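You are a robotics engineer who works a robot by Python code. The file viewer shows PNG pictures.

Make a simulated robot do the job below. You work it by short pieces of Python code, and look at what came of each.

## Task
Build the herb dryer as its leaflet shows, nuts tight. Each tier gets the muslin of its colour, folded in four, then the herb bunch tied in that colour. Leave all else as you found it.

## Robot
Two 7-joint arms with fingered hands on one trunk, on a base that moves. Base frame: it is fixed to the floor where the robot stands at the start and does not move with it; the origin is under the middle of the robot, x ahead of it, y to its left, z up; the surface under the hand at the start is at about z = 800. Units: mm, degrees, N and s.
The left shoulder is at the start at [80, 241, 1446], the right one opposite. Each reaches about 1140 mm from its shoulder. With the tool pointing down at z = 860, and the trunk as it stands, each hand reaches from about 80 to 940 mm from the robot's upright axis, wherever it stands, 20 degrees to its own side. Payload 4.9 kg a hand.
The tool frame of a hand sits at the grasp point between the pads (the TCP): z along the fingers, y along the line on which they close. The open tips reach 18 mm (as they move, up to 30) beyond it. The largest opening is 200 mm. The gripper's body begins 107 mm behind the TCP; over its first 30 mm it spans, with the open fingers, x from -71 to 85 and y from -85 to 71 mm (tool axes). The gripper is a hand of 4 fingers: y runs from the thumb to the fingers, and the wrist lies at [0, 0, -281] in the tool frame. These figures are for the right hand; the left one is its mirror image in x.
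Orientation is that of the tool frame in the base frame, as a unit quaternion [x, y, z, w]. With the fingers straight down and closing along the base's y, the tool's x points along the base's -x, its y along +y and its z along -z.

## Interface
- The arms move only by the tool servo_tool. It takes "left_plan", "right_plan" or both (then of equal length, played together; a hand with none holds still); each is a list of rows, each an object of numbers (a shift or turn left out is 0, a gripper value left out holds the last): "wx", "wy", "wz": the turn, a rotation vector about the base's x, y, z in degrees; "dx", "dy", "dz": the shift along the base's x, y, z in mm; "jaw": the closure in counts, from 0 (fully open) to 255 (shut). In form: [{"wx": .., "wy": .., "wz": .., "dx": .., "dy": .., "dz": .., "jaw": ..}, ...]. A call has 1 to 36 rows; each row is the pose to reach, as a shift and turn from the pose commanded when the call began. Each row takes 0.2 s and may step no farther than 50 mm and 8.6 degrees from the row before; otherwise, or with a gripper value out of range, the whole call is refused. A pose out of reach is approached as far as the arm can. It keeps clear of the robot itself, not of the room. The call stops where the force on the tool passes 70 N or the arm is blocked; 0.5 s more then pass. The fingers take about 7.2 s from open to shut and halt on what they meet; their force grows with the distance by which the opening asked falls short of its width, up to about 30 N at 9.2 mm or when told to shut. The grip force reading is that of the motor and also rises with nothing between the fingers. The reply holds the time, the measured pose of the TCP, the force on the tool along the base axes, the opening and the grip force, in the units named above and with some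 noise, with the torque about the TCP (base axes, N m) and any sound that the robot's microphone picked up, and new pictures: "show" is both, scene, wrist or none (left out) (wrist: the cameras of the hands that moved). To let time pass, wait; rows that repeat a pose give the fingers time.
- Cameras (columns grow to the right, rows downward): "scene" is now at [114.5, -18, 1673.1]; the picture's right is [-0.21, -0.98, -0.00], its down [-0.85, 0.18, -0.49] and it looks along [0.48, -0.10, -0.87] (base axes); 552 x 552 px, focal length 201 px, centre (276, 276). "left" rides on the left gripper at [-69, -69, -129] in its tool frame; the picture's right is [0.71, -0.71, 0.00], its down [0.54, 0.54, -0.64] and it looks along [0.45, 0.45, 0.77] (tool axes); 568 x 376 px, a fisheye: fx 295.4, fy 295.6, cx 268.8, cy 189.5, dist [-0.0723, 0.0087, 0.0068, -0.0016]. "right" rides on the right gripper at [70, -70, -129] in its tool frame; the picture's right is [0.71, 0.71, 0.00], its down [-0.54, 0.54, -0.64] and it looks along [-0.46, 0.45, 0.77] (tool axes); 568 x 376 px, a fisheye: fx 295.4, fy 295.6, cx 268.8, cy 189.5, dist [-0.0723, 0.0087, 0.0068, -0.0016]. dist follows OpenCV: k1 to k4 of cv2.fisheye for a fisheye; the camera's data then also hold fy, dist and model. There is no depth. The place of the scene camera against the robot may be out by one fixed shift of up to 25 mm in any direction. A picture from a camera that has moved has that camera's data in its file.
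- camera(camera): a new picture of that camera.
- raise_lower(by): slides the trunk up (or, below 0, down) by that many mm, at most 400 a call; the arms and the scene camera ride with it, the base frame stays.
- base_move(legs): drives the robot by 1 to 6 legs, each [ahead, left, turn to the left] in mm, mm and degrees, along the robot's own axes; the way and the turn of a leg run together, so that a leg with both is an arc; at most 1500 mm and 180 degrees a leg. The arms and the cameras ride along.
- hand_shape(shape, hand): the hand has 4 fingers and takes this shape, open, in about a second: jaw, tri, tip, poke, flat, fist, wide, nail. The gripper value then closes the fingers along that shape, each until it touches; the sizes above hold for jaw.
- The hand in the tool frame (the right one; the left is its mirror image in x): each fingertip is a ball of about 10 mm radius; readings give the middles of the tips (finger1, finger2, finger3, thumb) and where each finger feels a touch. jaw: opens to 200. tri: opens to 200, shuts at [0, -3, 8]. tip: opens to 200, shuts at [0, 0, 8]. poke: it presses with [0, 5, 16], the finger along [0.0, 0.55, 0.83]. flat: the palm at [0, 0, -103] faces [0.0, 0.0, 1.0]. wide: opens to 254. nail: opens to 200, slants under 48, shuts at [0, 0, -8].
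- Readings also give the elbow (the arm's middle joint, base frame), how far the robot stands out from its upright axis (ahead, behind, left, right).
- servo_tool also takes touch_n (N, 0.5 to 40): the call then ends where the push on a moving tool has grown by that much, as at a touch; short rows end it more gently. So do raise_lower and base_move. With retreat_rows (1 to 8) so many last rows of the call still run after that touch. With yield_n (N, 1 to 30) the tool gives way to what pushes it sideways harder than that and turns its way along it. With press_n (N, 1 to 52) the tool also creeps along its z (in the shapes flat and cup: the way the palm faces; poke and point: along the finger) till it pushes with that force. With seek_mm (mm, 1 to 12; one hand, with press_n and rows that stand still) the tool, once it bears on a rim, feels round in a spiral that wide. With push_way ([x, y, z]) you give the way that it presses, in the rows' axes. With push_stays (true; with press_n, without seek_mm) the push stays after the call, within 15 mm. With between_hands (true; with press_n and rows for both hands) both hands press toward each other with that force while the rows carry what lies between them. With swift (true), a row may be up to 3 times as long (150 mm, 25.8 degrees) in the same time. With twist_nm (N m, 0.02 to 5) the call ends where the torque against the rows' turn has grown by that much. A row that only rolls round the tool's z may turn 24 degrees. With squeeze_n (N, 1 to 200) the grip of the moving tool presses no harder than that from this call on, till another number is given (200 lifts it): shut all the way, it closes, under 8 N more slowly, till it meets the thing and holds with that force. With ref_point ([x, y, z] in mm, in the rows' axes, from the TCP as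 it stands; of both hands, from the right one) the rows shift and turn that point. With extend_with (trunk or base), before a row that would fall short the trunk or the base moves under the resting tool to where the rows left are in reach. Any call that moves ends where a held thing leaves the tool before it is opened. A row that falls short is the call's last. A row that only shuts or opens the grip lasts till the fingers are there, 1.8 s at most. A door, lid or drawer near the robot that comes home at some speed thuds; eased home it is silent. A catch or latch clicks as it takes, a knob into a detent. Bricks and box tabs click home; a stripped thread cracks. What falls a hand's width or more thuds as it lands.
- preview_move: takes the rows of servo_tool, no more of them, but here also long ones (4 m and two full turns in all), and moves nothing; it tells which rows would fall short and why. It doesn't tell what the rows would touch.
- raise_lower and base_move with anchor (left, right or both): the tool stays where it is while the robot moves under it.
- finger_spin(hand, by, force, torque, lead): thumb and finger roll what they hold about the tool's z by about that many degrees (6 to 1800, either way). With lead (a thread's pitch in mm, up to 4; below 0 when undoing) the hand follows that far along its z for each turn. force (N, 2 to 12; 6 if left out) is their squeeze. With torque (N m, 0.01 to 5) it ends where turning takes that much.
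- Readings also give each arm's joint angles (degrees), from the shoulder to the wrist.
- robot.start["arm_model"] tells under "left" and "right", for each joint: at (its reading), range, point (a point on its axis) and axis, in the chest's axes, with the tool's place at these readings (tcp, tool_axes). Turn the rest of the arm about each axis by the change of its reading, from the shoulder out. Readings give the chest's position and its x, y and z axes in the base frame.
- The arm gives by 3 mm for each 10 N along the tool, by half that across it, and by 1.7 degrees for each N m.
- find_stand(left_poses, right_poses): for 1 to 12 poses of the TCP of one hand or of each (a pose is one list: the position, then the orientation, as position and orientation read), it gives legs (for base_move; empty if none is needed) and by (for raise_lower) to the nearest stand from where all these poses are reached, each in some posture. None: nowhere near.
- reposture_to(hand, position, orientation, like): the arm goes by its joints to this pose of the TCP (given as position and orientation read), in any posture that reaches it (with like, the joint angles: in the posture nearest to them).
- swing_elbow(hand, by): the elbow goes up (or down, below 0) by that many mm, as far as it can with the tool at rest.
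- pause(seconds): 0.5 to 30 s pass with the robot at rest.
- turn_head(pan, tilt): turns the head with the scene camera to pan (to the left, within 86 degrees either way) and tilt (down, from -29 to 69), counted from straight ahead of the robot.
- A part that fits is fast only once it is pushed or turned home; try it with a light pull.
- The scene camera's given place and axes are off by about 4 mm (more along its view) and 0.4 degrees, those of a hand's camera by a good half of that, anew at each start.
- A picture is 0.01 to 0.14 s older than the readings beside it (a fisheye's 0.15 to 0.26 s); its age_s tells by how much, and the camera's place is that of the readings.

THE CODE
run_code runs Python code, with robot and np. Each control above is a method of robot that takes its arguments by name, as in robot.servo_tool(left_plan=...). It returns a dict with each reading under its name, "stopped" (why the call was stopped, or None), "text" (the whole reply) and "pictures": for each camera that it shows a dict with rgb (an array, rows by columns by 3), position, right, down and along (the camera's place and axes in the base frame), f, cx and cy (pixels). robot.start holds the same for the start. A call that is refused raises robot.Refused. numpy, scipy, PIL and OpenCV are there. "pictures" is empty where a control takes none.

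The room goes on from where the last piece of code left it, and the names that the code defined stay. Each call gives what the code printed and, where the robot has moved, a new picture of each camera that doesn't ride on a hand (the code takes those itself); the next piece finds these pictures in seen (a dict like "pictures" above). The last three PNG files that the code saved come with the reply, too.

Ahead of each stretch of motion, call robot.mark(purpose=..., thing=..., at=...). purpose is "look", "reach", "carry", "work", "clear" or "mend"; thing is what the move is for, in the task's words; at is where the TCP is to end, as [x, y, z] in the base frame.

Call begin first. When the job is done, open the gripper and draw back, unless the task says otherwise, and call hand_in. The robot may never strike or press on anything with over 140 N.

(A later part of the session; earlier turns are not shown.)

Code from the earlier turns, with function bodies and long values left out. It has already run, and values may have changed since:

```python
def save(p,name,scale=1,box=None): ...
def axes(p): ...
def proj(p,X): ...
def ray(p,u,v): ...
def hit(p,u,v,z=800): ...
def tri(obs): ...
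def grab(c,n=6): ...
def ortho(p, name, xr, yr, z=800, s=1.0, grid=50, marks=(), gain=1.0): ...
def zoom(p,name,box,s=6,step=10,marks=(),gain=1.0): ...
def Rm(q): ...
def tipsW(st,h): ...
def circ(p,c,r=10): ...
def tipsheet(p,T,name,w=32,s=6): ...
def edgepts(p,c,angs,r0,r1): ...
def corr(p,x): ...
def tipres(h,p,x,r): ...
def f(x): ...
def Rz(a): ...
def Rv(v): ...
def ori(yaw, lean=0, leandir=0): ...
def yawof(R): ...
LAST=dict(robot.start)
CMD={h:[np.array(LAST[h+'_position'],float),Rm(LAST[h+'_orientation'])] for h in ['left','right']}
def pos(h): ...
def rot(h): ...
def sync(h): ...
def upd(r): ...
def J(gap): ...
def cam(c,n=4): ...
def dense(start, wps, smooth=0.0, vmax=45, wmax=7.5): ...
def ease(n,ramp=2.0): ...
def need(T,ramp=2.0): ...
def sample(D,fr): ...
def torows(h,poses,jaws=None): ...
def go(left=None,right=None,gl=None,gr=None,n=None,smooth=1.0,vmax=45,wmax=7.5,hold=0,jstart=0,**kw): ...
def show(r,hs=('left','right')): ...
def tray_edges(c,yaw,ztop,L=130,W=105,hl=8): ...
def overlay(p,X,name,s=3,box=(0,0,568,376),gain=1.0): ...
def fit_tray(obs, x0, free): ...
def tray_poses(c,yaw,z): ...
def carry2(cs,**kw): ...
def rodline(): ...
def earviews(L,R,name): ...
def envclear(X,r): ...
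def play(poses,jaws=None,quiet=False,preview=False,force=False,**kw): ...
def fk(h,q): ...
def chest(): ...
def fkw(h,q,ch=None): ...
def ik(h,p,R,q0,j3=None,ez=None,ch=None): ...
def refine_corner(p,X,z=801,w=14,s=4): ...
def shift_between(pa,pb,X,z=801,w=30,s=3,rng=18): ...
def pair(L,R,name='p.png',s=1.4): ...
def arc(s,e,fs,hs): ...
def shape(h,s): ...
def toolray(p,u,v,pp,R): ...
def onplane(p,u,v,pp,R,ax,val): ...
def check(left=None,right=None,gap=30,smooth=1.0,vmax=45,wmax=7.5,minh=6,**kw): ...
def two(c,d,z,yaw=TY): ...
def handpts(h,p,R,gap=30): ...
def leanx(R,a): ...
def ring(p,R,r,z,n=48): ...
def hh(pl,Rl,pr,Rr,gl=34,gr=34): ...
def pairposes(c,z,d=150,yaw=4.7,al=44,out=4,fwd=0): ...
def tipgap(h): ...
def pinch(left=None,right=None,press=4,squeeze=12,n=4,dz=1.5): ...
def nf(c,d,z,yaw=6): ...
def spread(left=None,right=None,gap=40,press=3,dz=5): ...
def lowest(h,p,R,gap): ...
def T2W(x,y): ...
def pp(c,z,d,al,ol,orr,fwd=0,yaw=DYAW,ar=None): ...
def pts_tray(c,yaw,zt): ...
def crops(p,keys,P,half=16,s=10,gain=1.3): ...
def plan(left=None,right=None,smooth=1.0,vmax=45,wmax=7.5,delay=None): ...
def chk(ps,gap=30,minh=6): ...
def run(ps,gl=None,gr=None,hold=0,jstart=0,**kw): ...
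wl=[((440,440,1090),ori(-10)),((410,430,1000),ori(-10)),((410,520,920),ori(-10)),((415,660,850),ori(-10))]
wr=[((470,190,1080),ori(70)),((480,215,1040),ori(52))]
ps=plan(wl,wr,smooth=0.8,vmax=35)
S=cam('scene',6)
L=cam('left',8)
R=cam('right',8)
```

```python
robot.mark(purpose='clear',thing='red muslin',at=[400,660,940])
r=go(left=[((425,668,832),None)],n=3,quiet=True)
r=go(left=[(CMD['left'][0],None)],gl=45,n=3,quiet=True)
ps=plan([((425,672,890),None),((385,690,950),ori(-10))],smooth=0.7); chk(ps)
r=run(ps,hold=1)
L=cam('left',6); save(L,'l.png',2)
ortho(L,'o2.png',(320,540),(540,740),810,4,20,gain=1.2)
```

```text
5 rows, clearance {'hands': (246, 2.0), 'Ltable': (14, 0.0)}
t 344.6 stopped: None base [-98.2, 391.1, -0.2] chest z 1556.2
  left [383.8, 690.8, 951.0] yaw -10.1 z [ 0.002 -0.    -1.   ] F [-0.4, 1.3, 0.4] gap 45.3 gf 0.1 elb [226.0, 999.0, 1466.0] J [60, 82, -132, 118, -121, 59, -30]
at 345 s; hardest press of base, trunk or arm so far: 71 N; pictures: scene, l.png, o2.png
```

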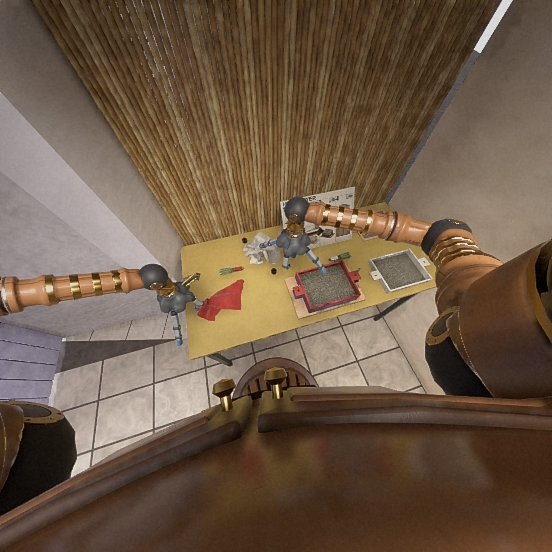

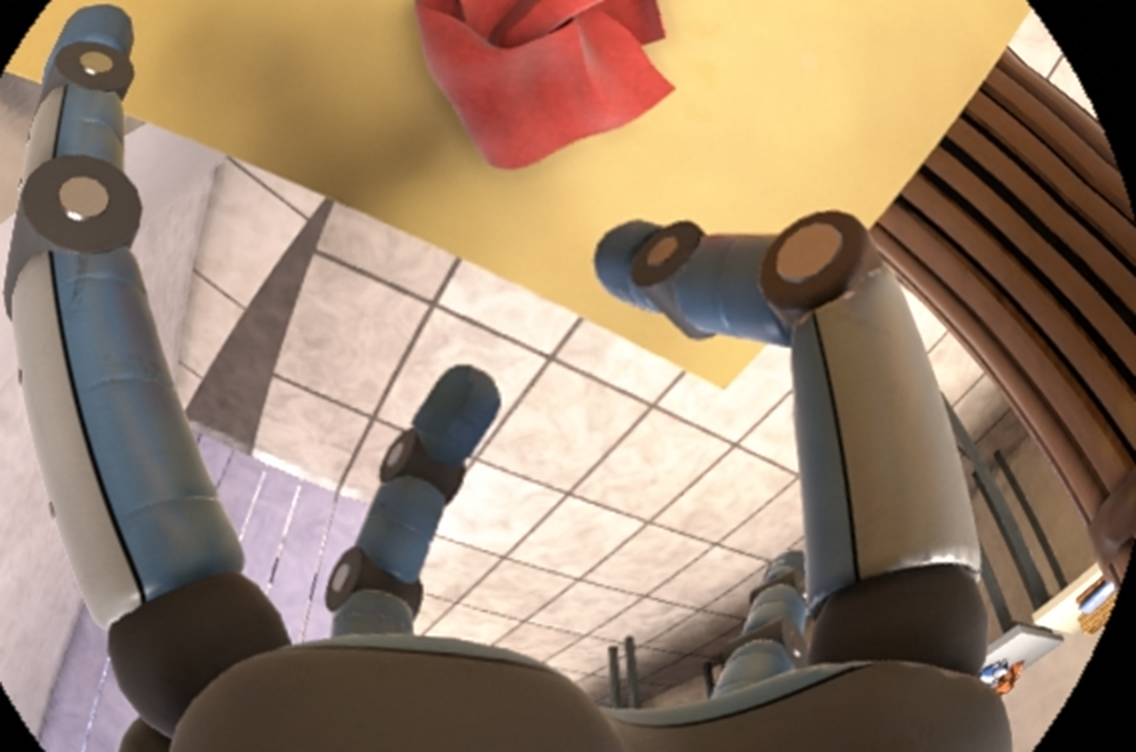

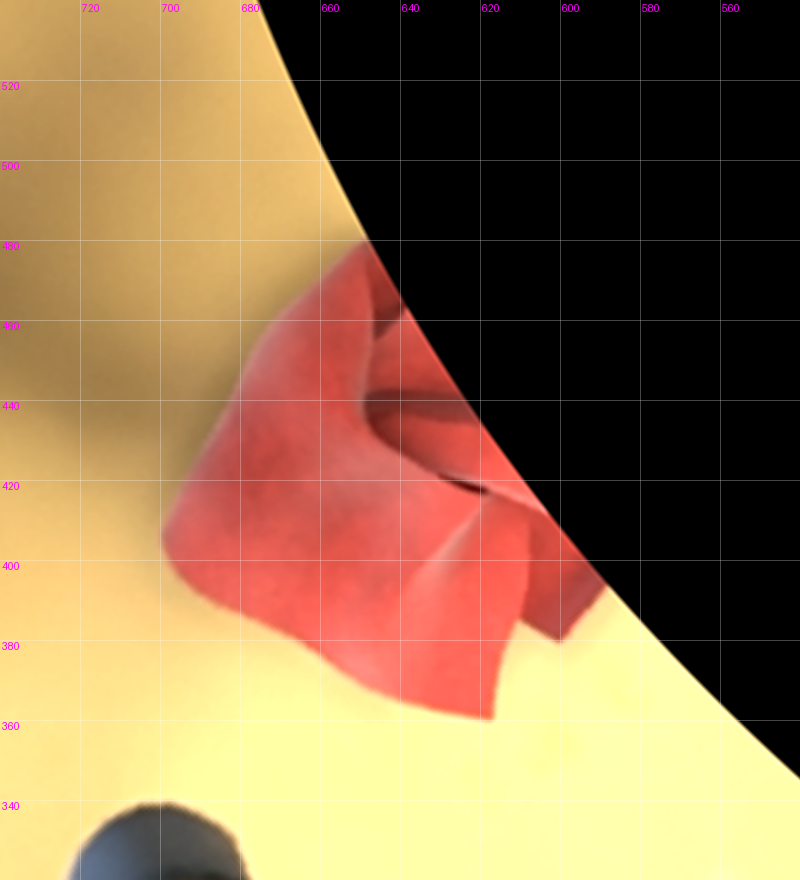

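```python
robot.mark(purpose='reach',thing='red muslin',at=[392,644,824])
ps=plan([((390,655,885),ori(5)),((392,644,848),ori(10))],smooth=0.7); chk(ps)
r=run(ps,gl=31,hold=1)
L=cam('left',6); save(L,'l.png',2)
ortho(L,'o2.png',(320,500),(560,720),803,5,20,gain=1.2,marks=[tuple(t) for t in tipsW(LAST,'left')[[1,3]]])
```

```text
4 rows, clearance {'hands': (249, 3.0), 'Ltable': (29, 4.0)}
t 346.1 stopped: None base [-98.2, 391.1, -0.2] chest z 1556.6
  left [390.0, 644.4, 849.1] yaw 9.8 z [ 0.002  0.002 -1.   ] F [-0.4, 0.4, -0.6] gap 31.0 gf 0.2 elb [225.0, 953.0, 1357.0] J [57, 67, -132, 106, -129, 61, -12]
at 346 s; hardest press of base, trunk or arm so far: 71 N; pictures: scene, l.png, o2.png
```

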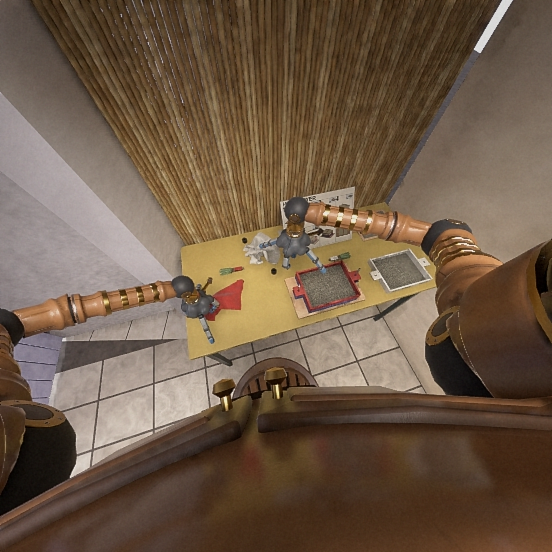

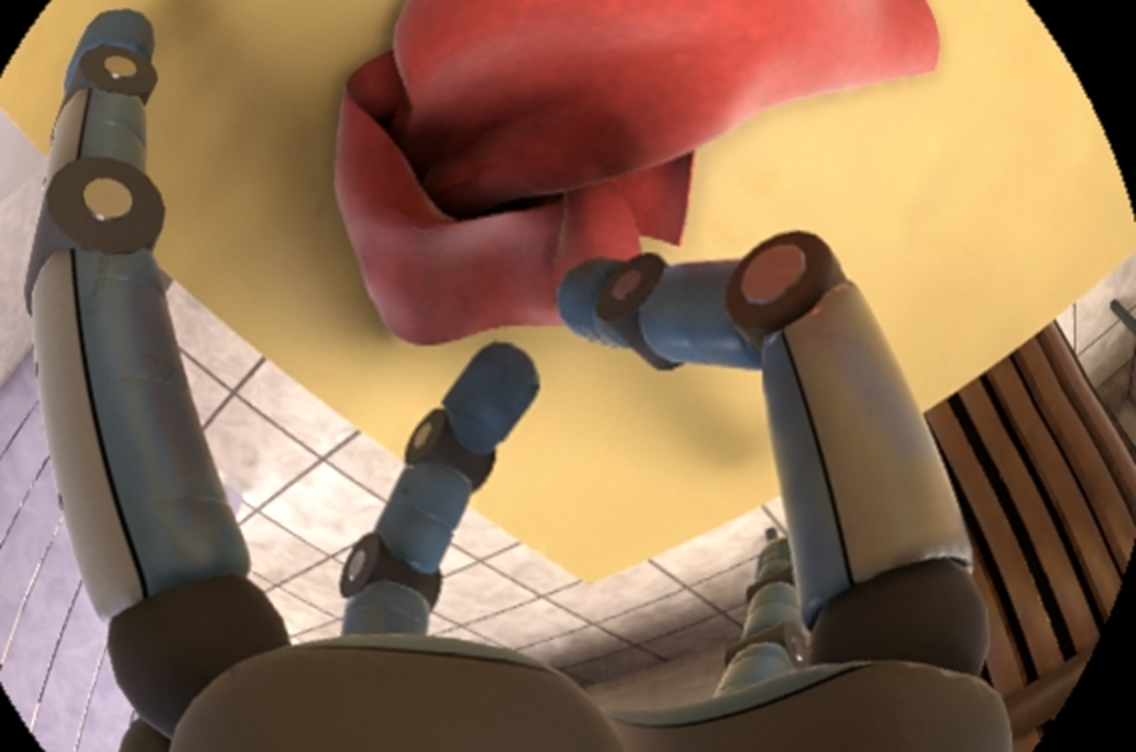

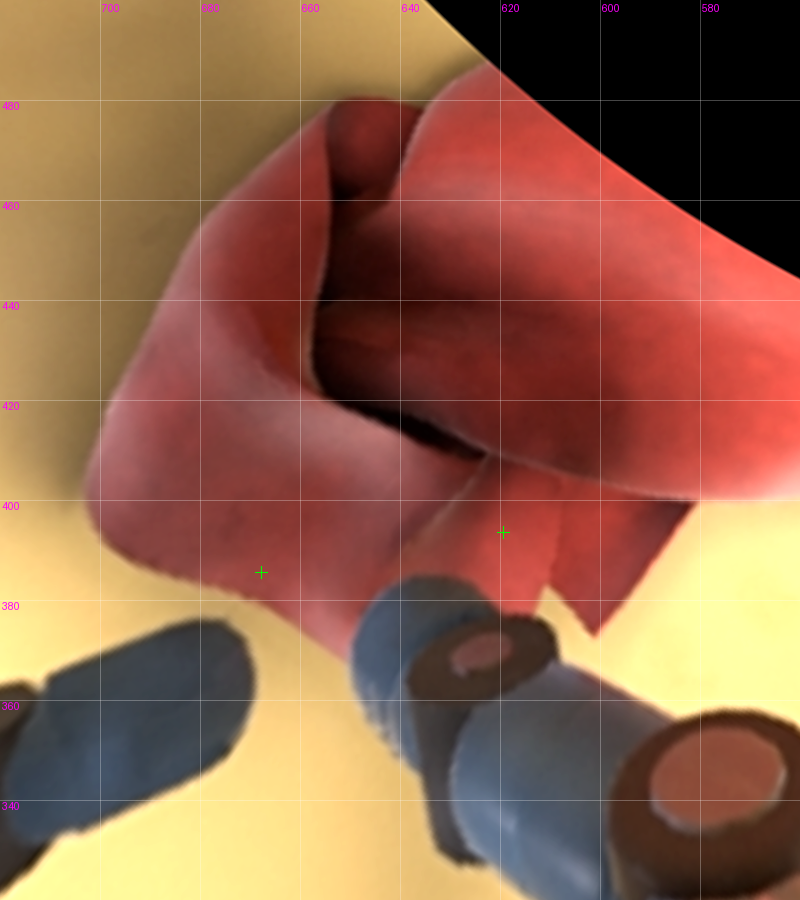

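```python
robot.mark(purpose='work',thing='red muslin',at=[385,653,821])
ps=plan([((386.5,652,842),ori(-18)),((386.5,652,826),ori(-23))],smooth=0.5); chk(ps)
r=run(ps,gl=32,quiet=True)
print(pos('left'))
r=pinch(left=[0,0,0],press=4.5,dz=2)
print(tipsW(LAST,'left').round(1))
L=cam('left',3); save(L,'l.png',2)
```

```text
6 rows, clearance {'hands': (245, 3.3), 'Ltable': (8, 6.0)}
[385.1 652.1 826.5]
pressed [(819.6, 3.2)]
t 352.1 stopped: None base [-98.2, 391.1, -0.2] chest z 1556.4
  left [385.6, 652.2, 821.5] yaw -23.0 z [ 0.     0.002 -1.   ] F [-0.3, 1.1, 4.1] gap 0.0 gf 12.6 elb [248.0, 942.0, 1368.9] J [53, 69, -137, 102, -128, 54, -41]
   > left_touch: [-, [-2.0, 8.8, 21.1], -, -]
tip gaps [('left', 19.5, 10.7)]
[[492.9 606.5 816.2]
 [388.6 660.7 810.8]
 [278.2 696.9 814.5]
 [381.6 642.6 812.1]]
at 352 s; hardest press of base, trunk or arm so far: 71 N; pictures: scene, l.png
```

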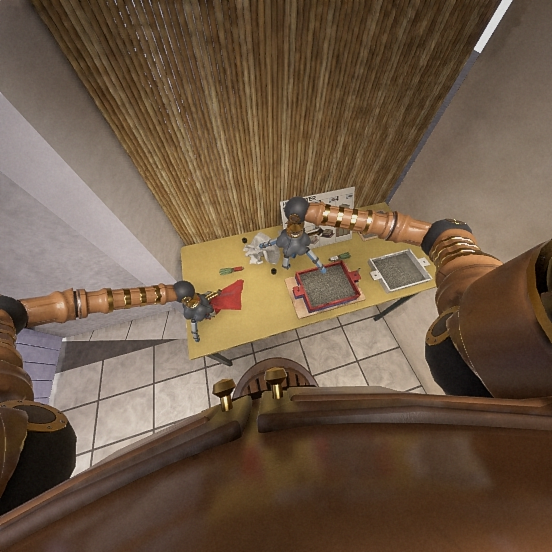

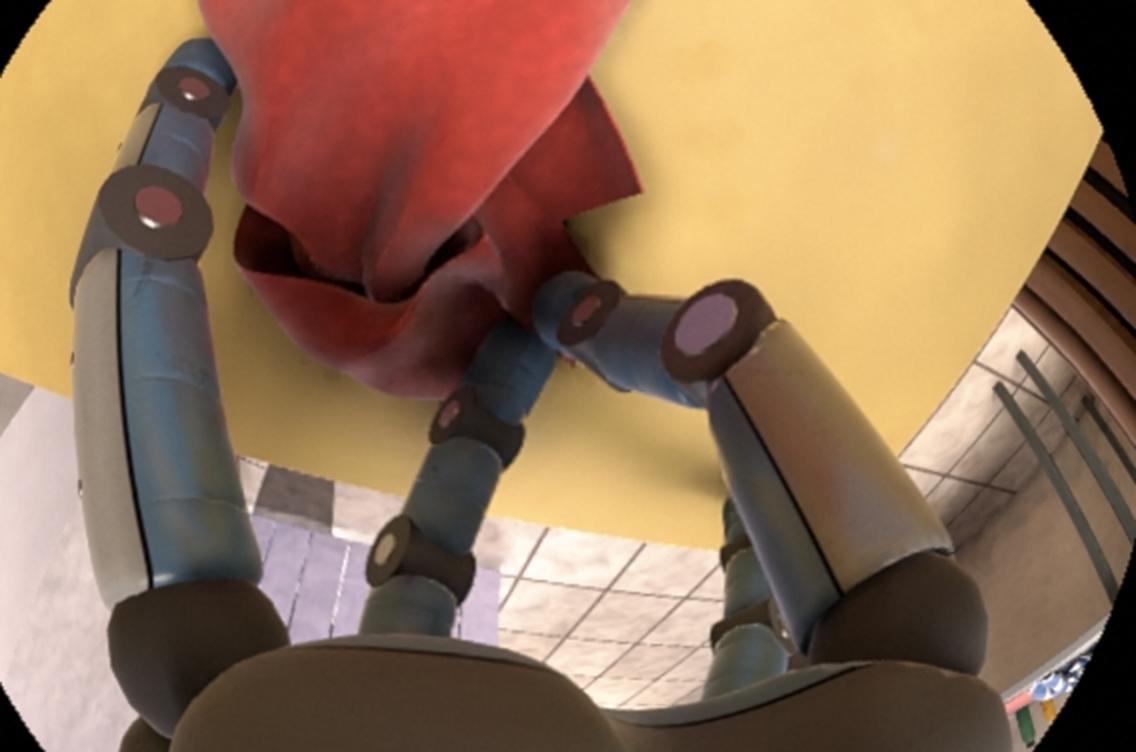

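```python
robot.mark(purpose='work',thing='red muslin',at=[480,520,1300])
sync('left')
ps=plan([((395,645,900),None),((440,590,1080),ori(-15)),((480,520,1300),ori(-10))],vmax=42); chk(ps,gap={'left':10,'right':35})
r=run(ps,hold=2)
print(tipgap('left'))
S=cam('scene',6); zoom(S,'z1.png',(150,130,330,350),5,20,gain=1.1)
L=cam('left',3); R=cam('right',3); pair(L,R,'p.png',1.6)
```

```text
14 rows, clearance {'hands': (177, 12.0), 'Ltable': (3, 0.0)}
t 356.1 stopped: None base [-98.2, 391.1, -0.2] chest z 1557.3
  left [479.3, 520.1, 1297.5] yaw -10.2 z [ 0.004  0.002 -1.   ] F [-1.2, 2.2, 0.0] gap 0.0 gf 12.0 elb [330.0, 907.0, 1632.0] J [44, 100, -93, 120, -84, 82, -24]
19.5
at 357 s; hardest press of base, trunk or arm so far: 71 N; pictures: scene, z1.png, p.png
```

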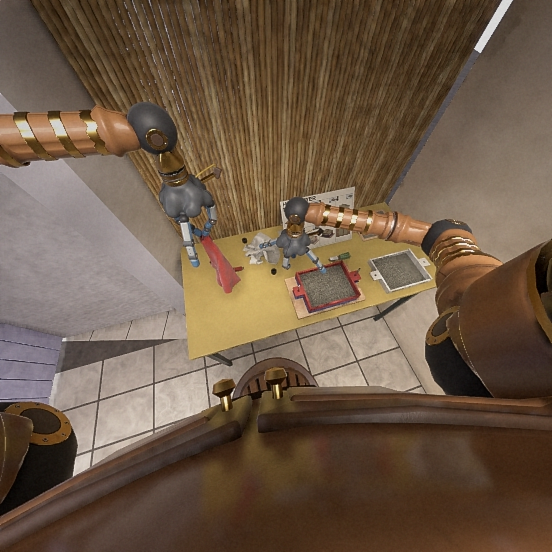

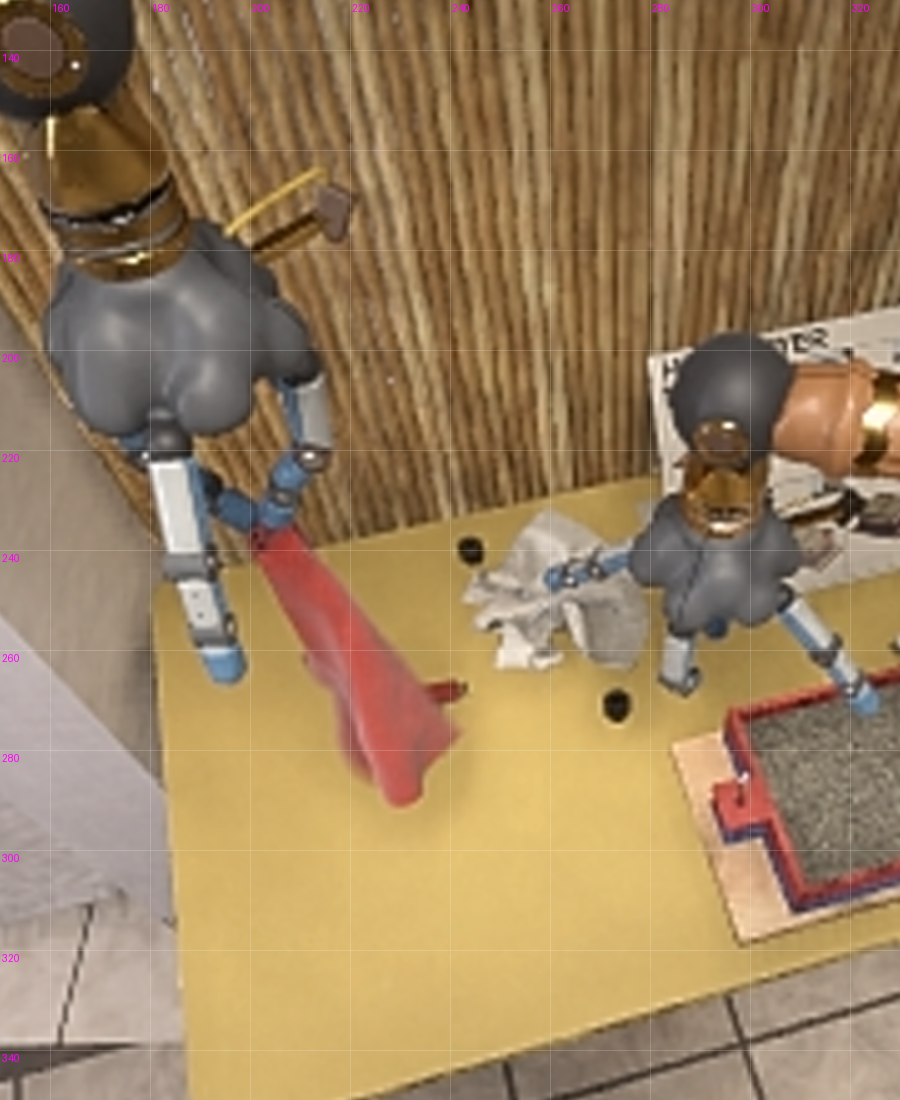

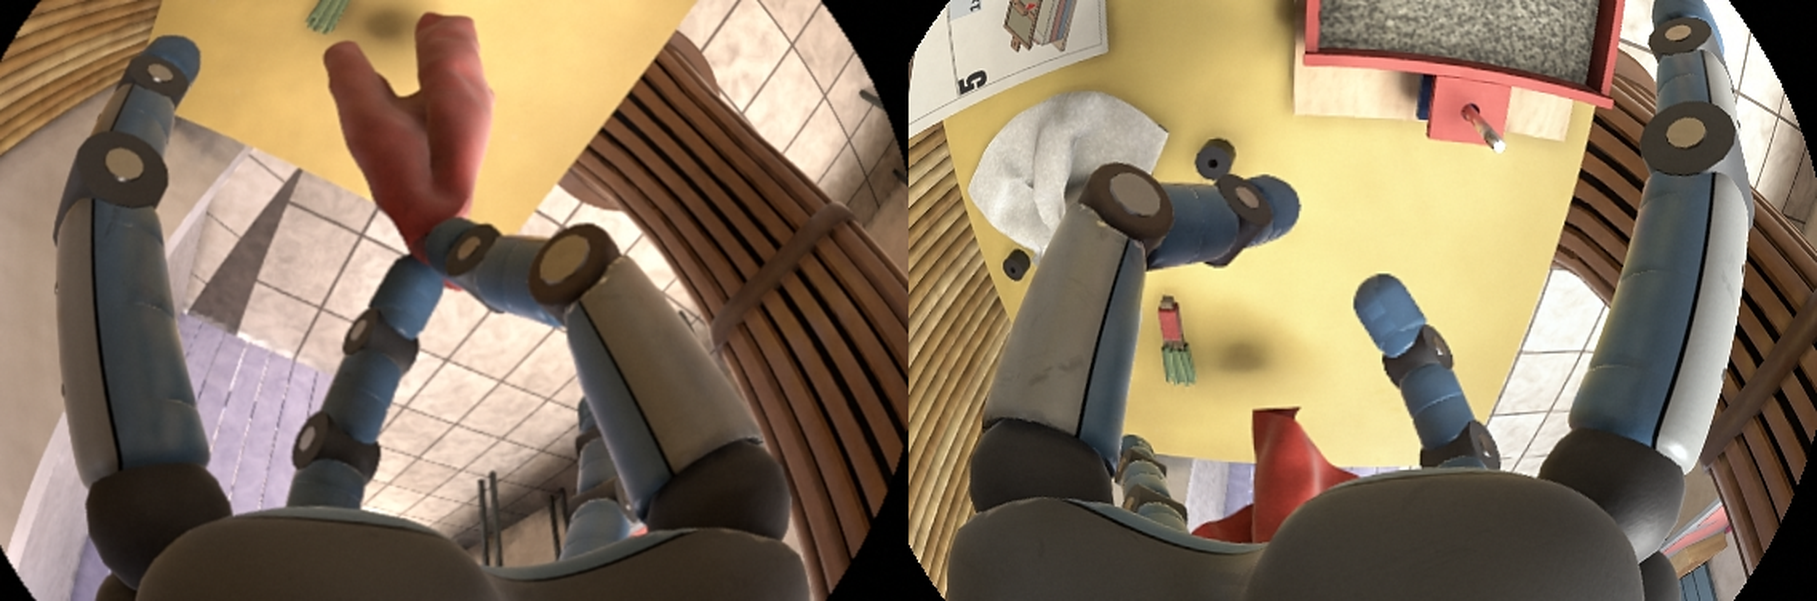

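```python
robot.mark(purpose='work',thing='red muslin',at=[400,770,850])
wl=[((445,420,1270),ori(-45)),((420,370,1195),ori(-75)),((415,450,1090),ori(-100)),((405,600,950),ori(-110)),((400,775,850),ori(-110))]
wr=[((470,130,1040),ori(50))]
ps=plan(wl,wr,smooth=0.8,vmax=38); chk(ps,gap={'left':10,'right':35})
r=run(ps,hold=1)
print(tipgap('left'))
S=cam('scene',6); ortho(S,'o1.png',(200,650),(250,800),800,2,50)
L=cam('left',3); R=cam('right',3); pair(L,R,'p.png',1.6)
```

```text
25 rows, clearance {'hands': (61, 10.0), 'Ltable': (32, 25.0)}
t 363.2 stopped: None base [-98.2, 391.1, -0.2] chest z 1557.0
  left [399.8, 775.0, 847.9] yaw -110.2 z [-0.003 -0.002 -1.   ] F [-1.6, 2.1, -0.8] gap 0.0 gf 11.8 elb [212.0, 997.0, 1429.0] J [61, 77, -140, 101, -119, 46, -143]
  right [468.9, 131.2, 1041.1] yaw 50.3 z [-0.001  0.002 -1.   ] F [1.1, 0.2, -1.3] gap 33.4 gf 0.0 elb [203.0, -189.0, 1365.0] J [63, 66, -105, 114, 62, -87, -84]
19.2
at 363 s; hardest press of base, trunk or arm so far: 71 N; pictures: scene, o1.png, p.png
```

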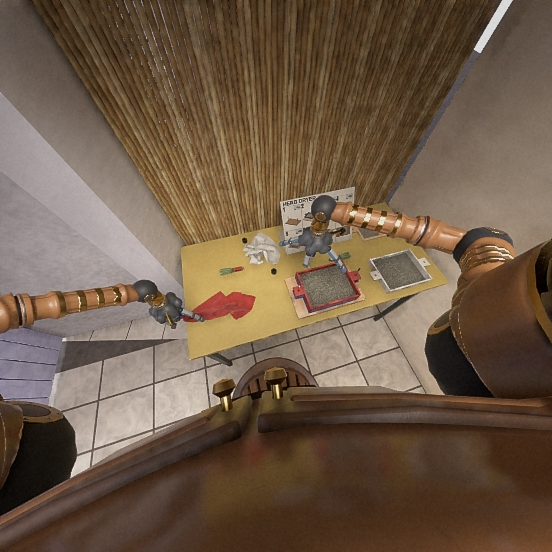

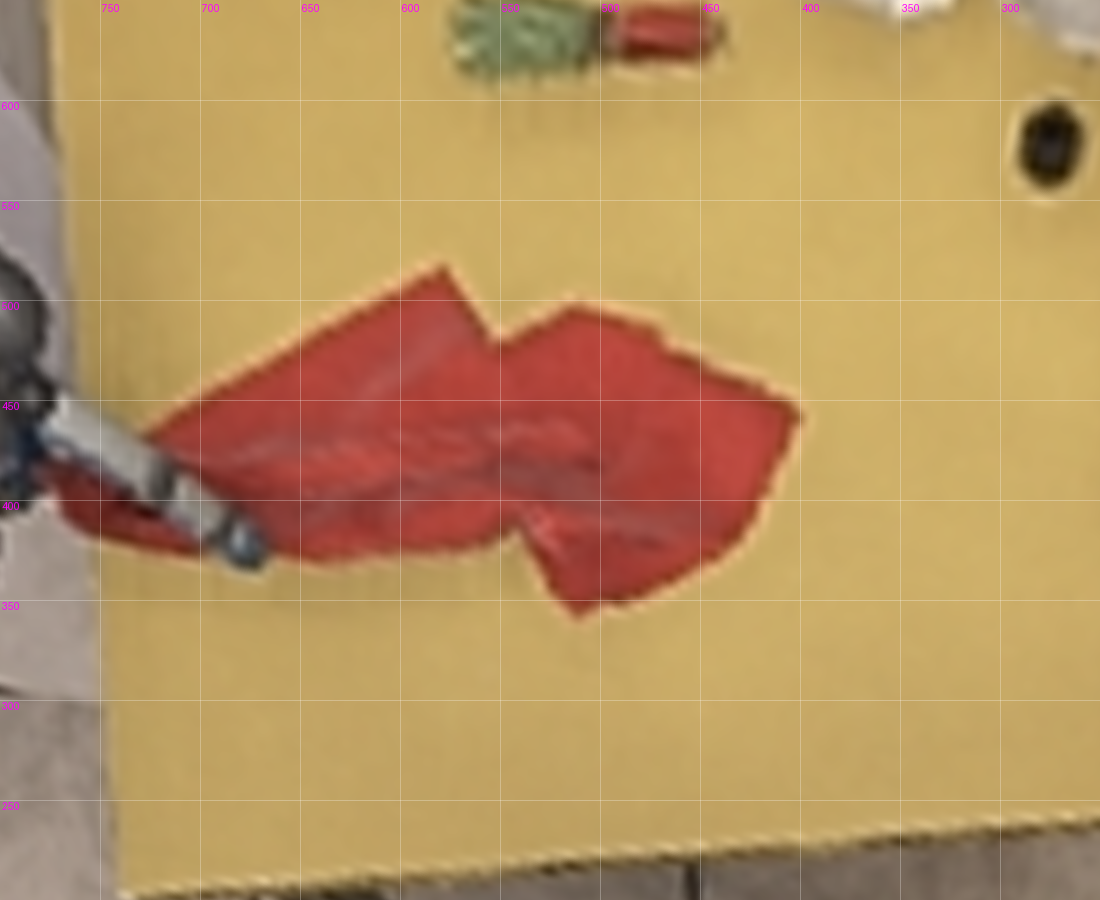

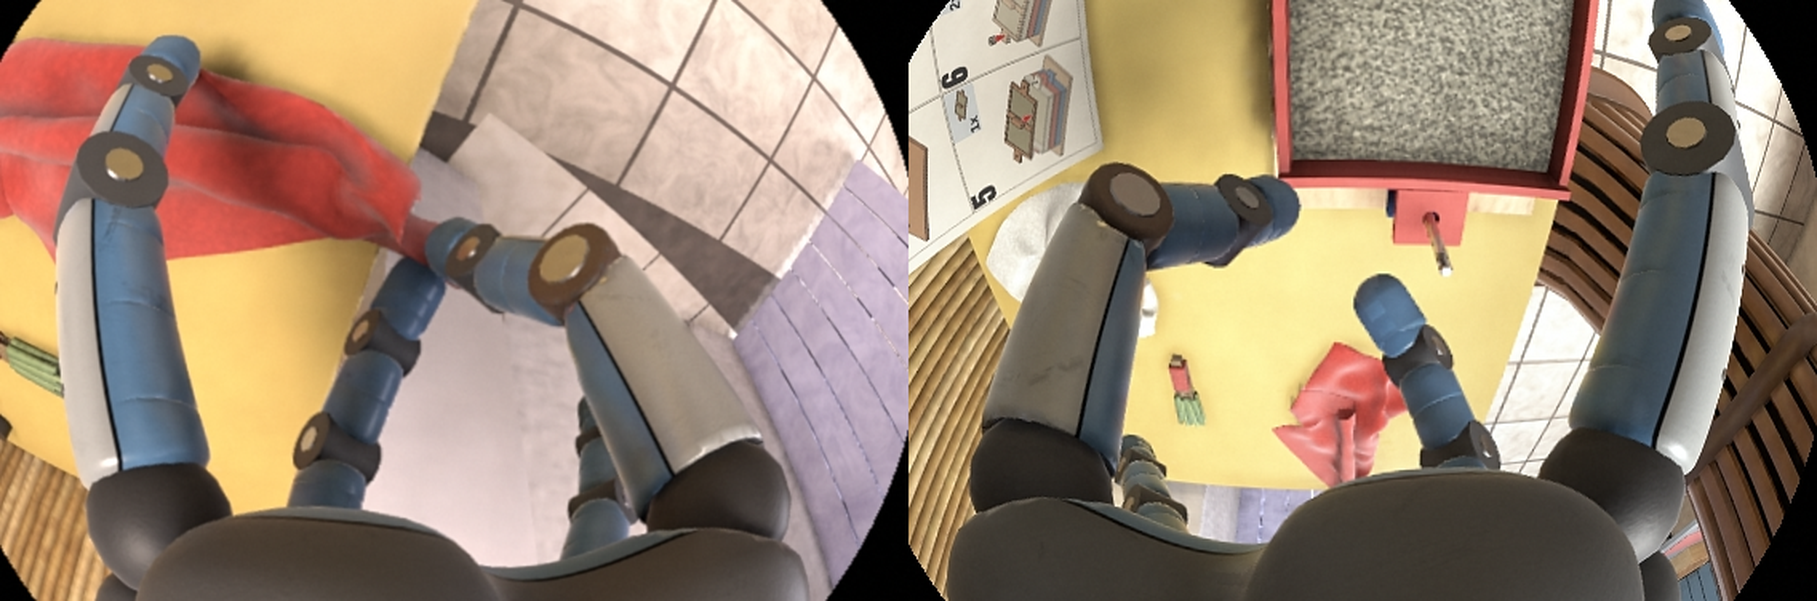

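```python
robot.mark(purpose='reach',thing='red muslin',at=[485,603,825])
ps=plan(None,[((475,330,1020),ori(42)),((485,560,930),ori(32)),((485,600,870),ori(29.5))]); chk(ps,gap={'left':10,'right':35})
r=run(ps,gr=34,hold=1)
R=cam('right',6); save(R,'r.png',2)
ortho(R,'o2.png',(380,580),(480,720),802,4,20,gain=1.1,marks=[tuple(t) for t in tipsW(LAST,'right')[[1,3]]])
```

```text
13 rows, clearance {'hands': (51, 13.0)}
t 366.4 stopped: None base [-98.2, 391.1, -0.2] chest z 1556.8
  right [484.3, 601.6, 870.2] yaw 29.5 z [ 0.001 -0.004 -1.   ] F [1.2, 0.4, -1.7] gap 33.4 gf 0.0 elb [324.0, 236.0, 1279.0] J [-7, 51, -85, 61, 53, -76, -48]
at 366 s; hardest press of base, trunk or arm so far: 71 N; pictures: scene, r.png, o2.png
```

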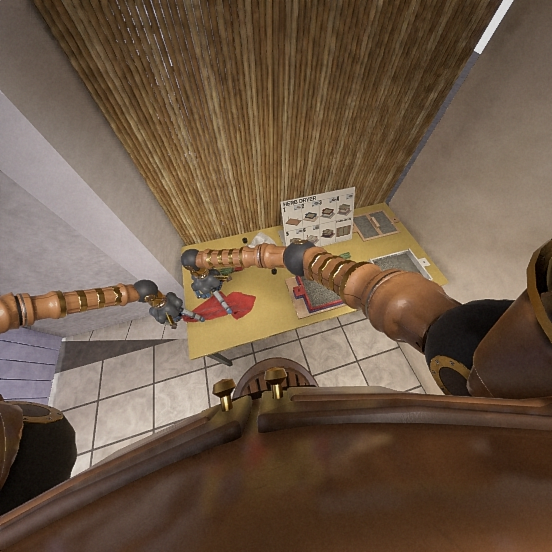

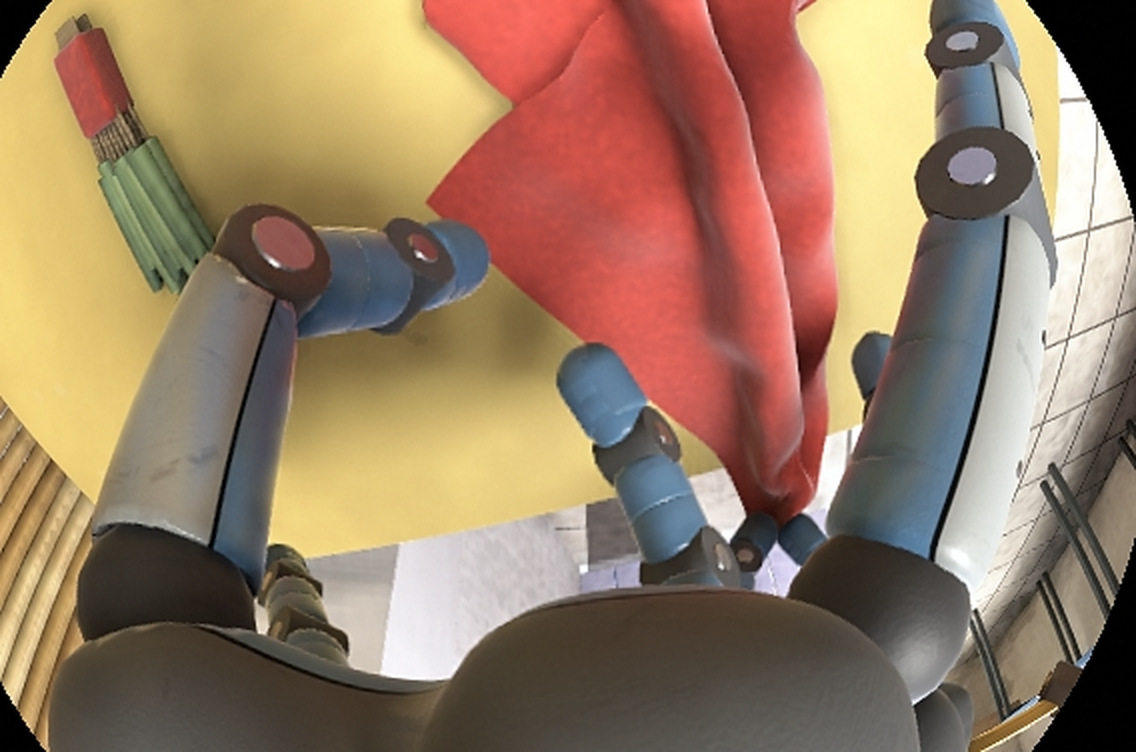

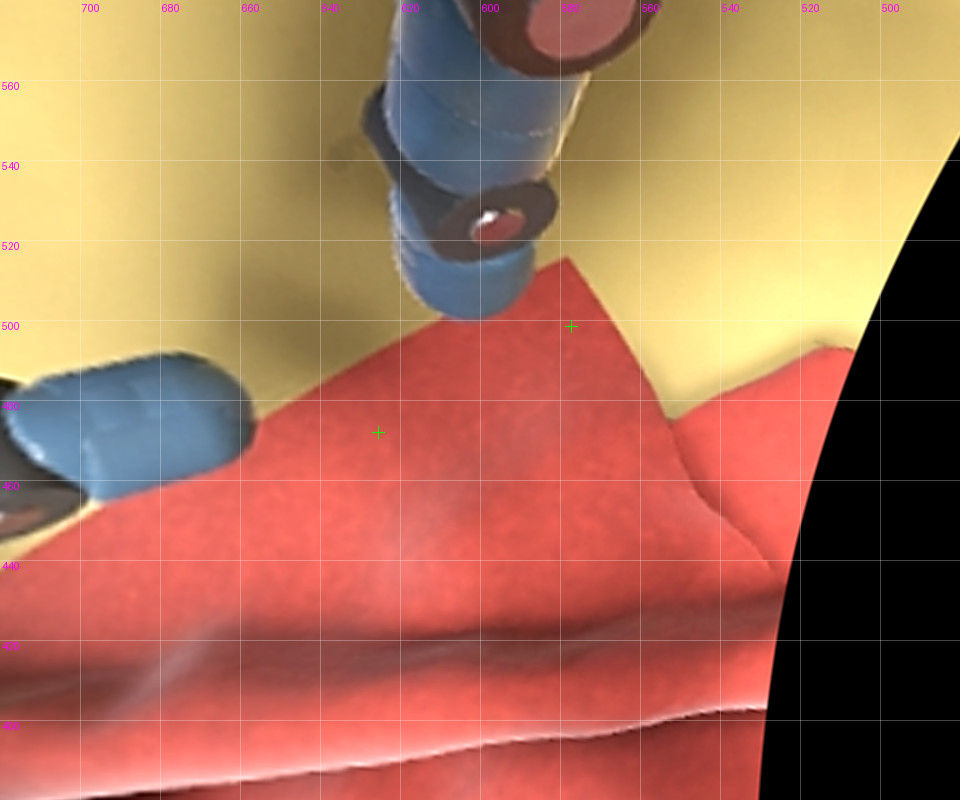

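```python
robot.mark(purpose='work',thing='red muslin',at=[485,605,821])
ps=plan(None,[((486,604,845),ori(27)),((486,604,825),ori(27))],smooth=0.5,vmax=25); chk(ps,gap={'left':10,'right':35})
r=run(ps,quiet=True); print(pos('right'))
r=pinch(right=[0,0,0],press=4.5,dz=1.5)
print(tipsW(LAST,'right').round(1),tipgap('left'))
R=cam('right',3); save(R,'r.png',2)
```

```text
2 rows, clearance {'hands': (46, 1.0), 'Rtable': (6, 2.0)}
[484.5 605.4 825.9]
pressed [(819.9, 4.6)]
t 372.6 stopped: None base [-98.2, 391.1, -0.2] chest z 1556.9
  right [485.6, 606.1, 819.3] yaw 26.9 z [ 0.002 -0.001 -1.   ] F [-0.4, -0.4, 4.4] gap 0.0 gf 12.3 elb [305.0, 265.0, 1268.0] J [-13, 49, -83, 51, 52, -70, -49]
   > right_touch: [-, [0.9, 12.6, 18.8], -, -]
tip gaps [('right', 19.0, 7.9)]
[[379.8 553.7 813. ]
 [479.1 618.7 811.4]
 [591.1 659.1 815.2]
 [487.8 601.8 811.3]] 19.2
at 373 s; hardest press of base, trunk or arm so far: 71 N; pictures: scene, r.png
```

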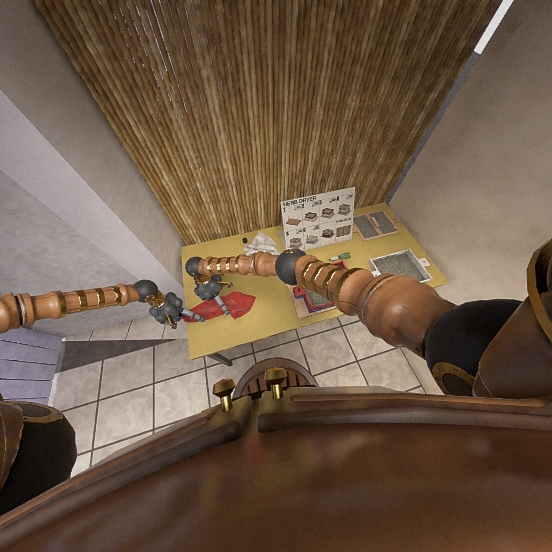

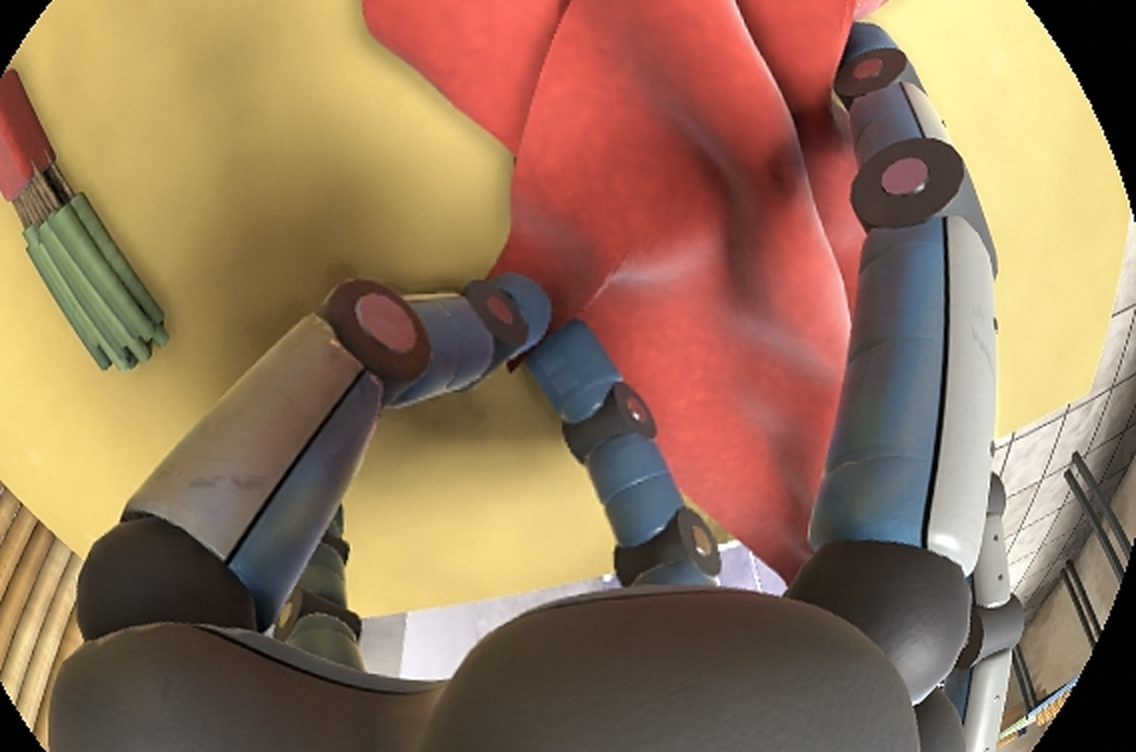

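```python
robot.mark(purpose='work',thing='red muslin',at=[520,608,1220])
sync('left'); sync('right')
def nfp(c,z,d,yaw,lyaw=None,ryaw=None):
    a,b=nf(c,d,z,yaw); return (a,ori(yaw-90 if lyaw is None else lyaw)),(b,ori(yaw+90 if ryaw is None else ryaw))
W=[nfp((443,688),880,186,-60,-110,30),nfp((440,660),1000,188,-35,-105,55),nfp((430,630),1130,189,-8,-92,82),nfp((425,620),1225,190,4.6)]
wl=[w[0] for w in W]; wr=[w[1] for w in W]
check(wl,wr,gap=10)
r=go(left=wl,right=wr,hold=2,vmax=40)
print(tipgap('left'),tipgap('right'))
S=cam('scene',6); zoom(S,'z1.png',(110,130,300,370),4.5,20,gain=1.1)
L=cam('left',3); R=cam('right',3); pair(L,R,'p.png',1.6)
```

```text
clearance {'hands': (38, 10)}
t 376.5 stopped: None base [-98.2, 391.1, -0.2] chest z 1555.0
  left [330.9, 612.4, 1225.4] yaw -85.5 z [ 0.007  0.002 -1.   ] F [-0.8, 3.1, -0.4] gap 0.0 gf 12.3 elb [234.0, 999.0, 1620.0] J [61, 99, -103, 144, -96, 75, -92]
  right [519.1, 627.2, 1222.8] yaw 94.6 z [-0.004  0.001 -1.   ] F [1.1, 0.4, -1.8] gap 0.0 gf 12.0 elb [413.0, 224.0, 1456.0] J [-4, 76, -78, 80, 74, -98, -103]
19.2 17.3
at 377 s; hardest press of base, trunk or arm so far: 71 N; pictures: scene, z1.png, p.png
```

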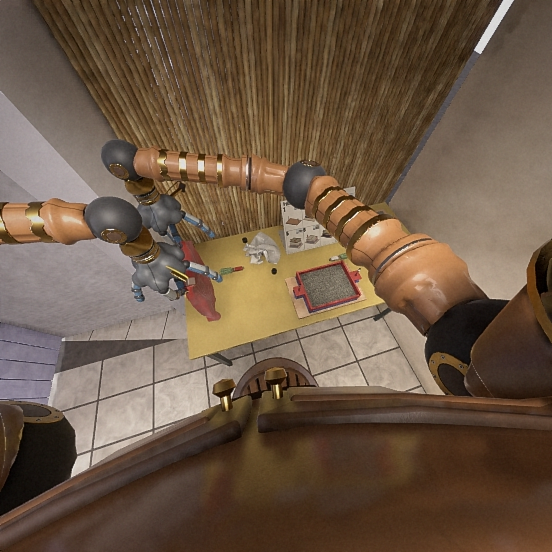

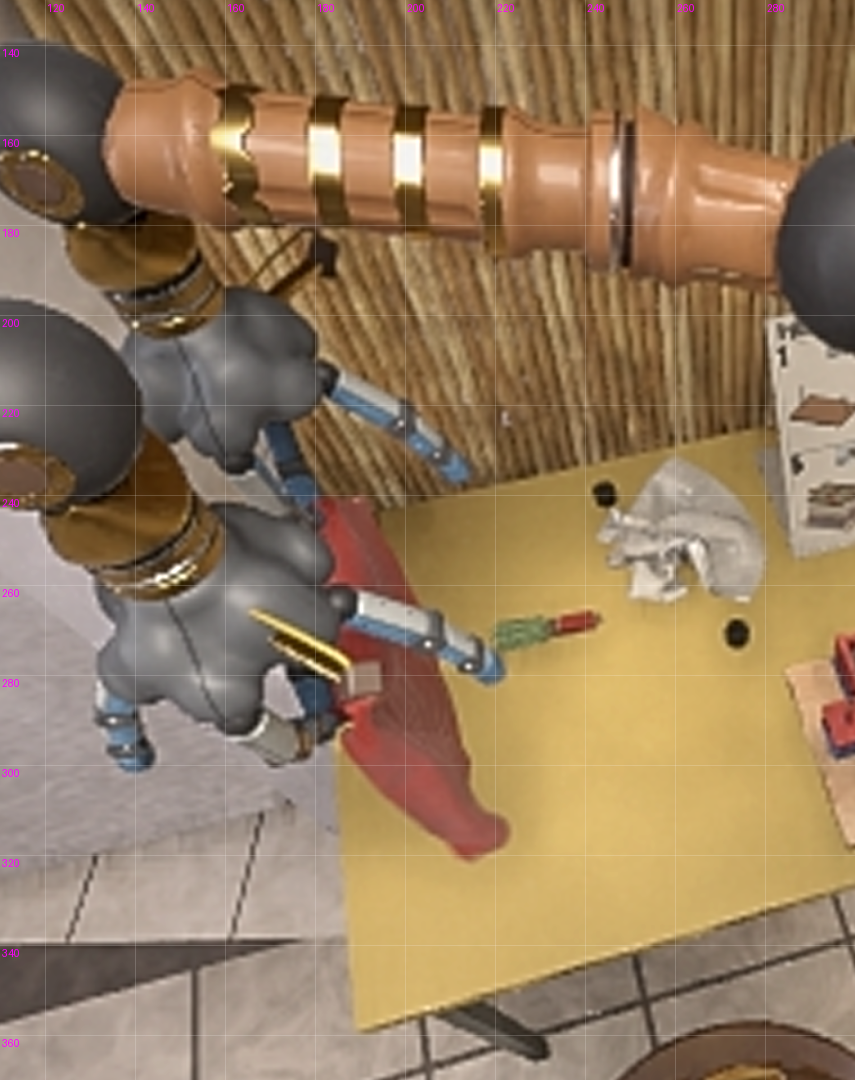

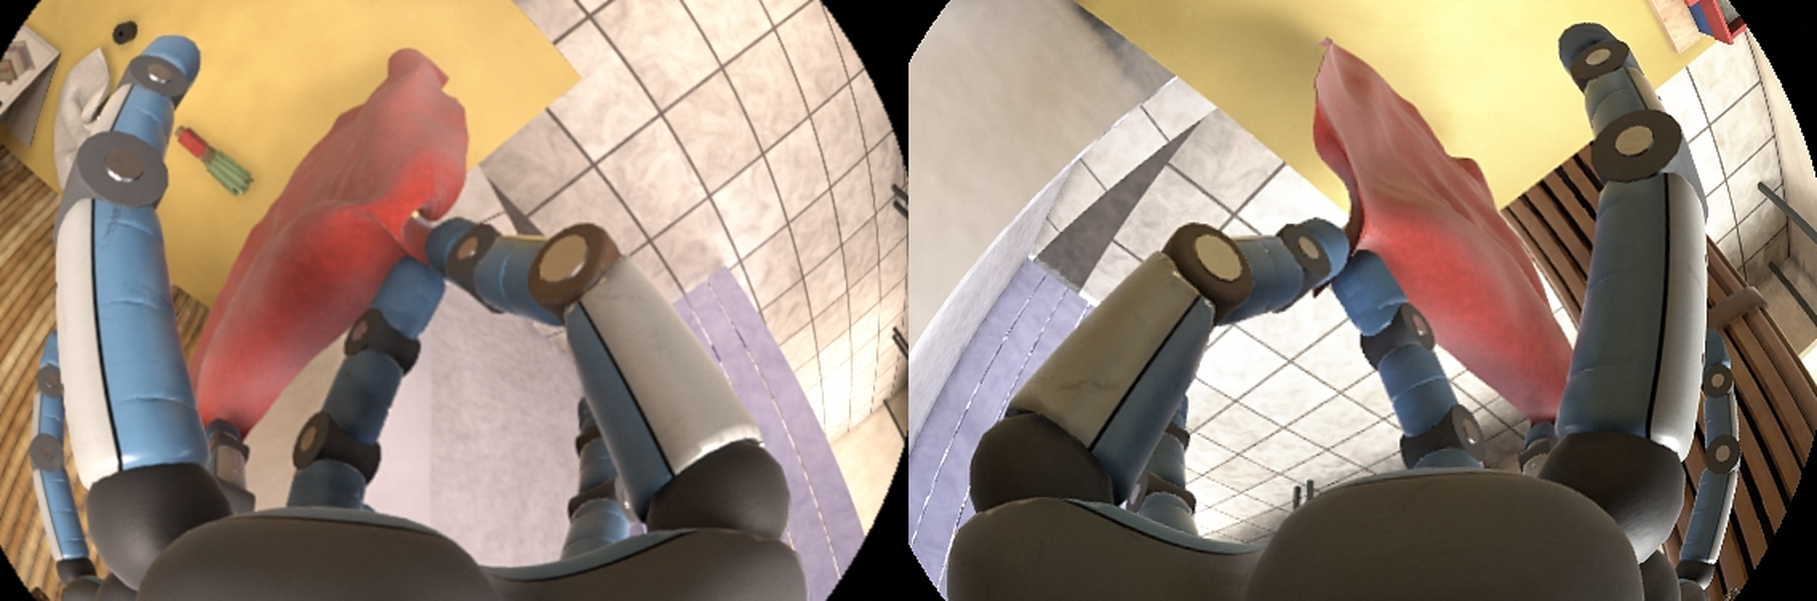

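```python
robot.mark(purpose='work',thing='red muslin',at=[535,330,975])
def cy(y): return (428-(y-470)*np.tan(np.radians(4.6)),y)
W=[nfp(cy(y),z,d,4.6) for y,z,d in [(665,1195,194),(650,1155,196),(570,1088,196),(460,1028,196),(370,990,196),(315,975,196)]]
wl=[w[0] for w in W]; wr=[w[1] for w in W]
check(wl,wr,gap=10)
r=go(left=wl,right=wr,hold=1,vmax=30,smooth=0.8)
print(tipgap('left'),tipgap('right'))
S=cam('scene',8); ortho(S,'o1.png',(200,650),(250,750),800,2.2,50)
L=cam('left',3); R=cam('right',3); pair(L,R,'p.png',1.6)
```

```text
clearance {'hands': (44, 0), 'Lrodl': (34, 40)}
t 381.7 stopped: None base [-98.2, 391.2, -0.2] chest z 1557.1
  left [342.8, 305.5, 975.2] yaw -85.4 z [ 0.003 -0.003 -1.   ] F [0.9, 2.2, -0.6] gap 0.0 gf 11.5 elb [382.0, 704.0, 1367.0] J [16, 67, -113, 109, -121, 78, -73]
  right [536.7, 320.9, 972.8] yaw 94.6 z [-0.003  0.003 -1.   ] F [-1.2, 0.1, -1.1] gap 0.0 gf 12.2 elb [324.0, -31.0, 1331.0] J [34, 60, -101, 94, 60, -82, -120]
19.8 17.3
at 382 s; hardest press of base, trunk or arm so far: 71 N; pictures: scene, o1.png, p.png
```

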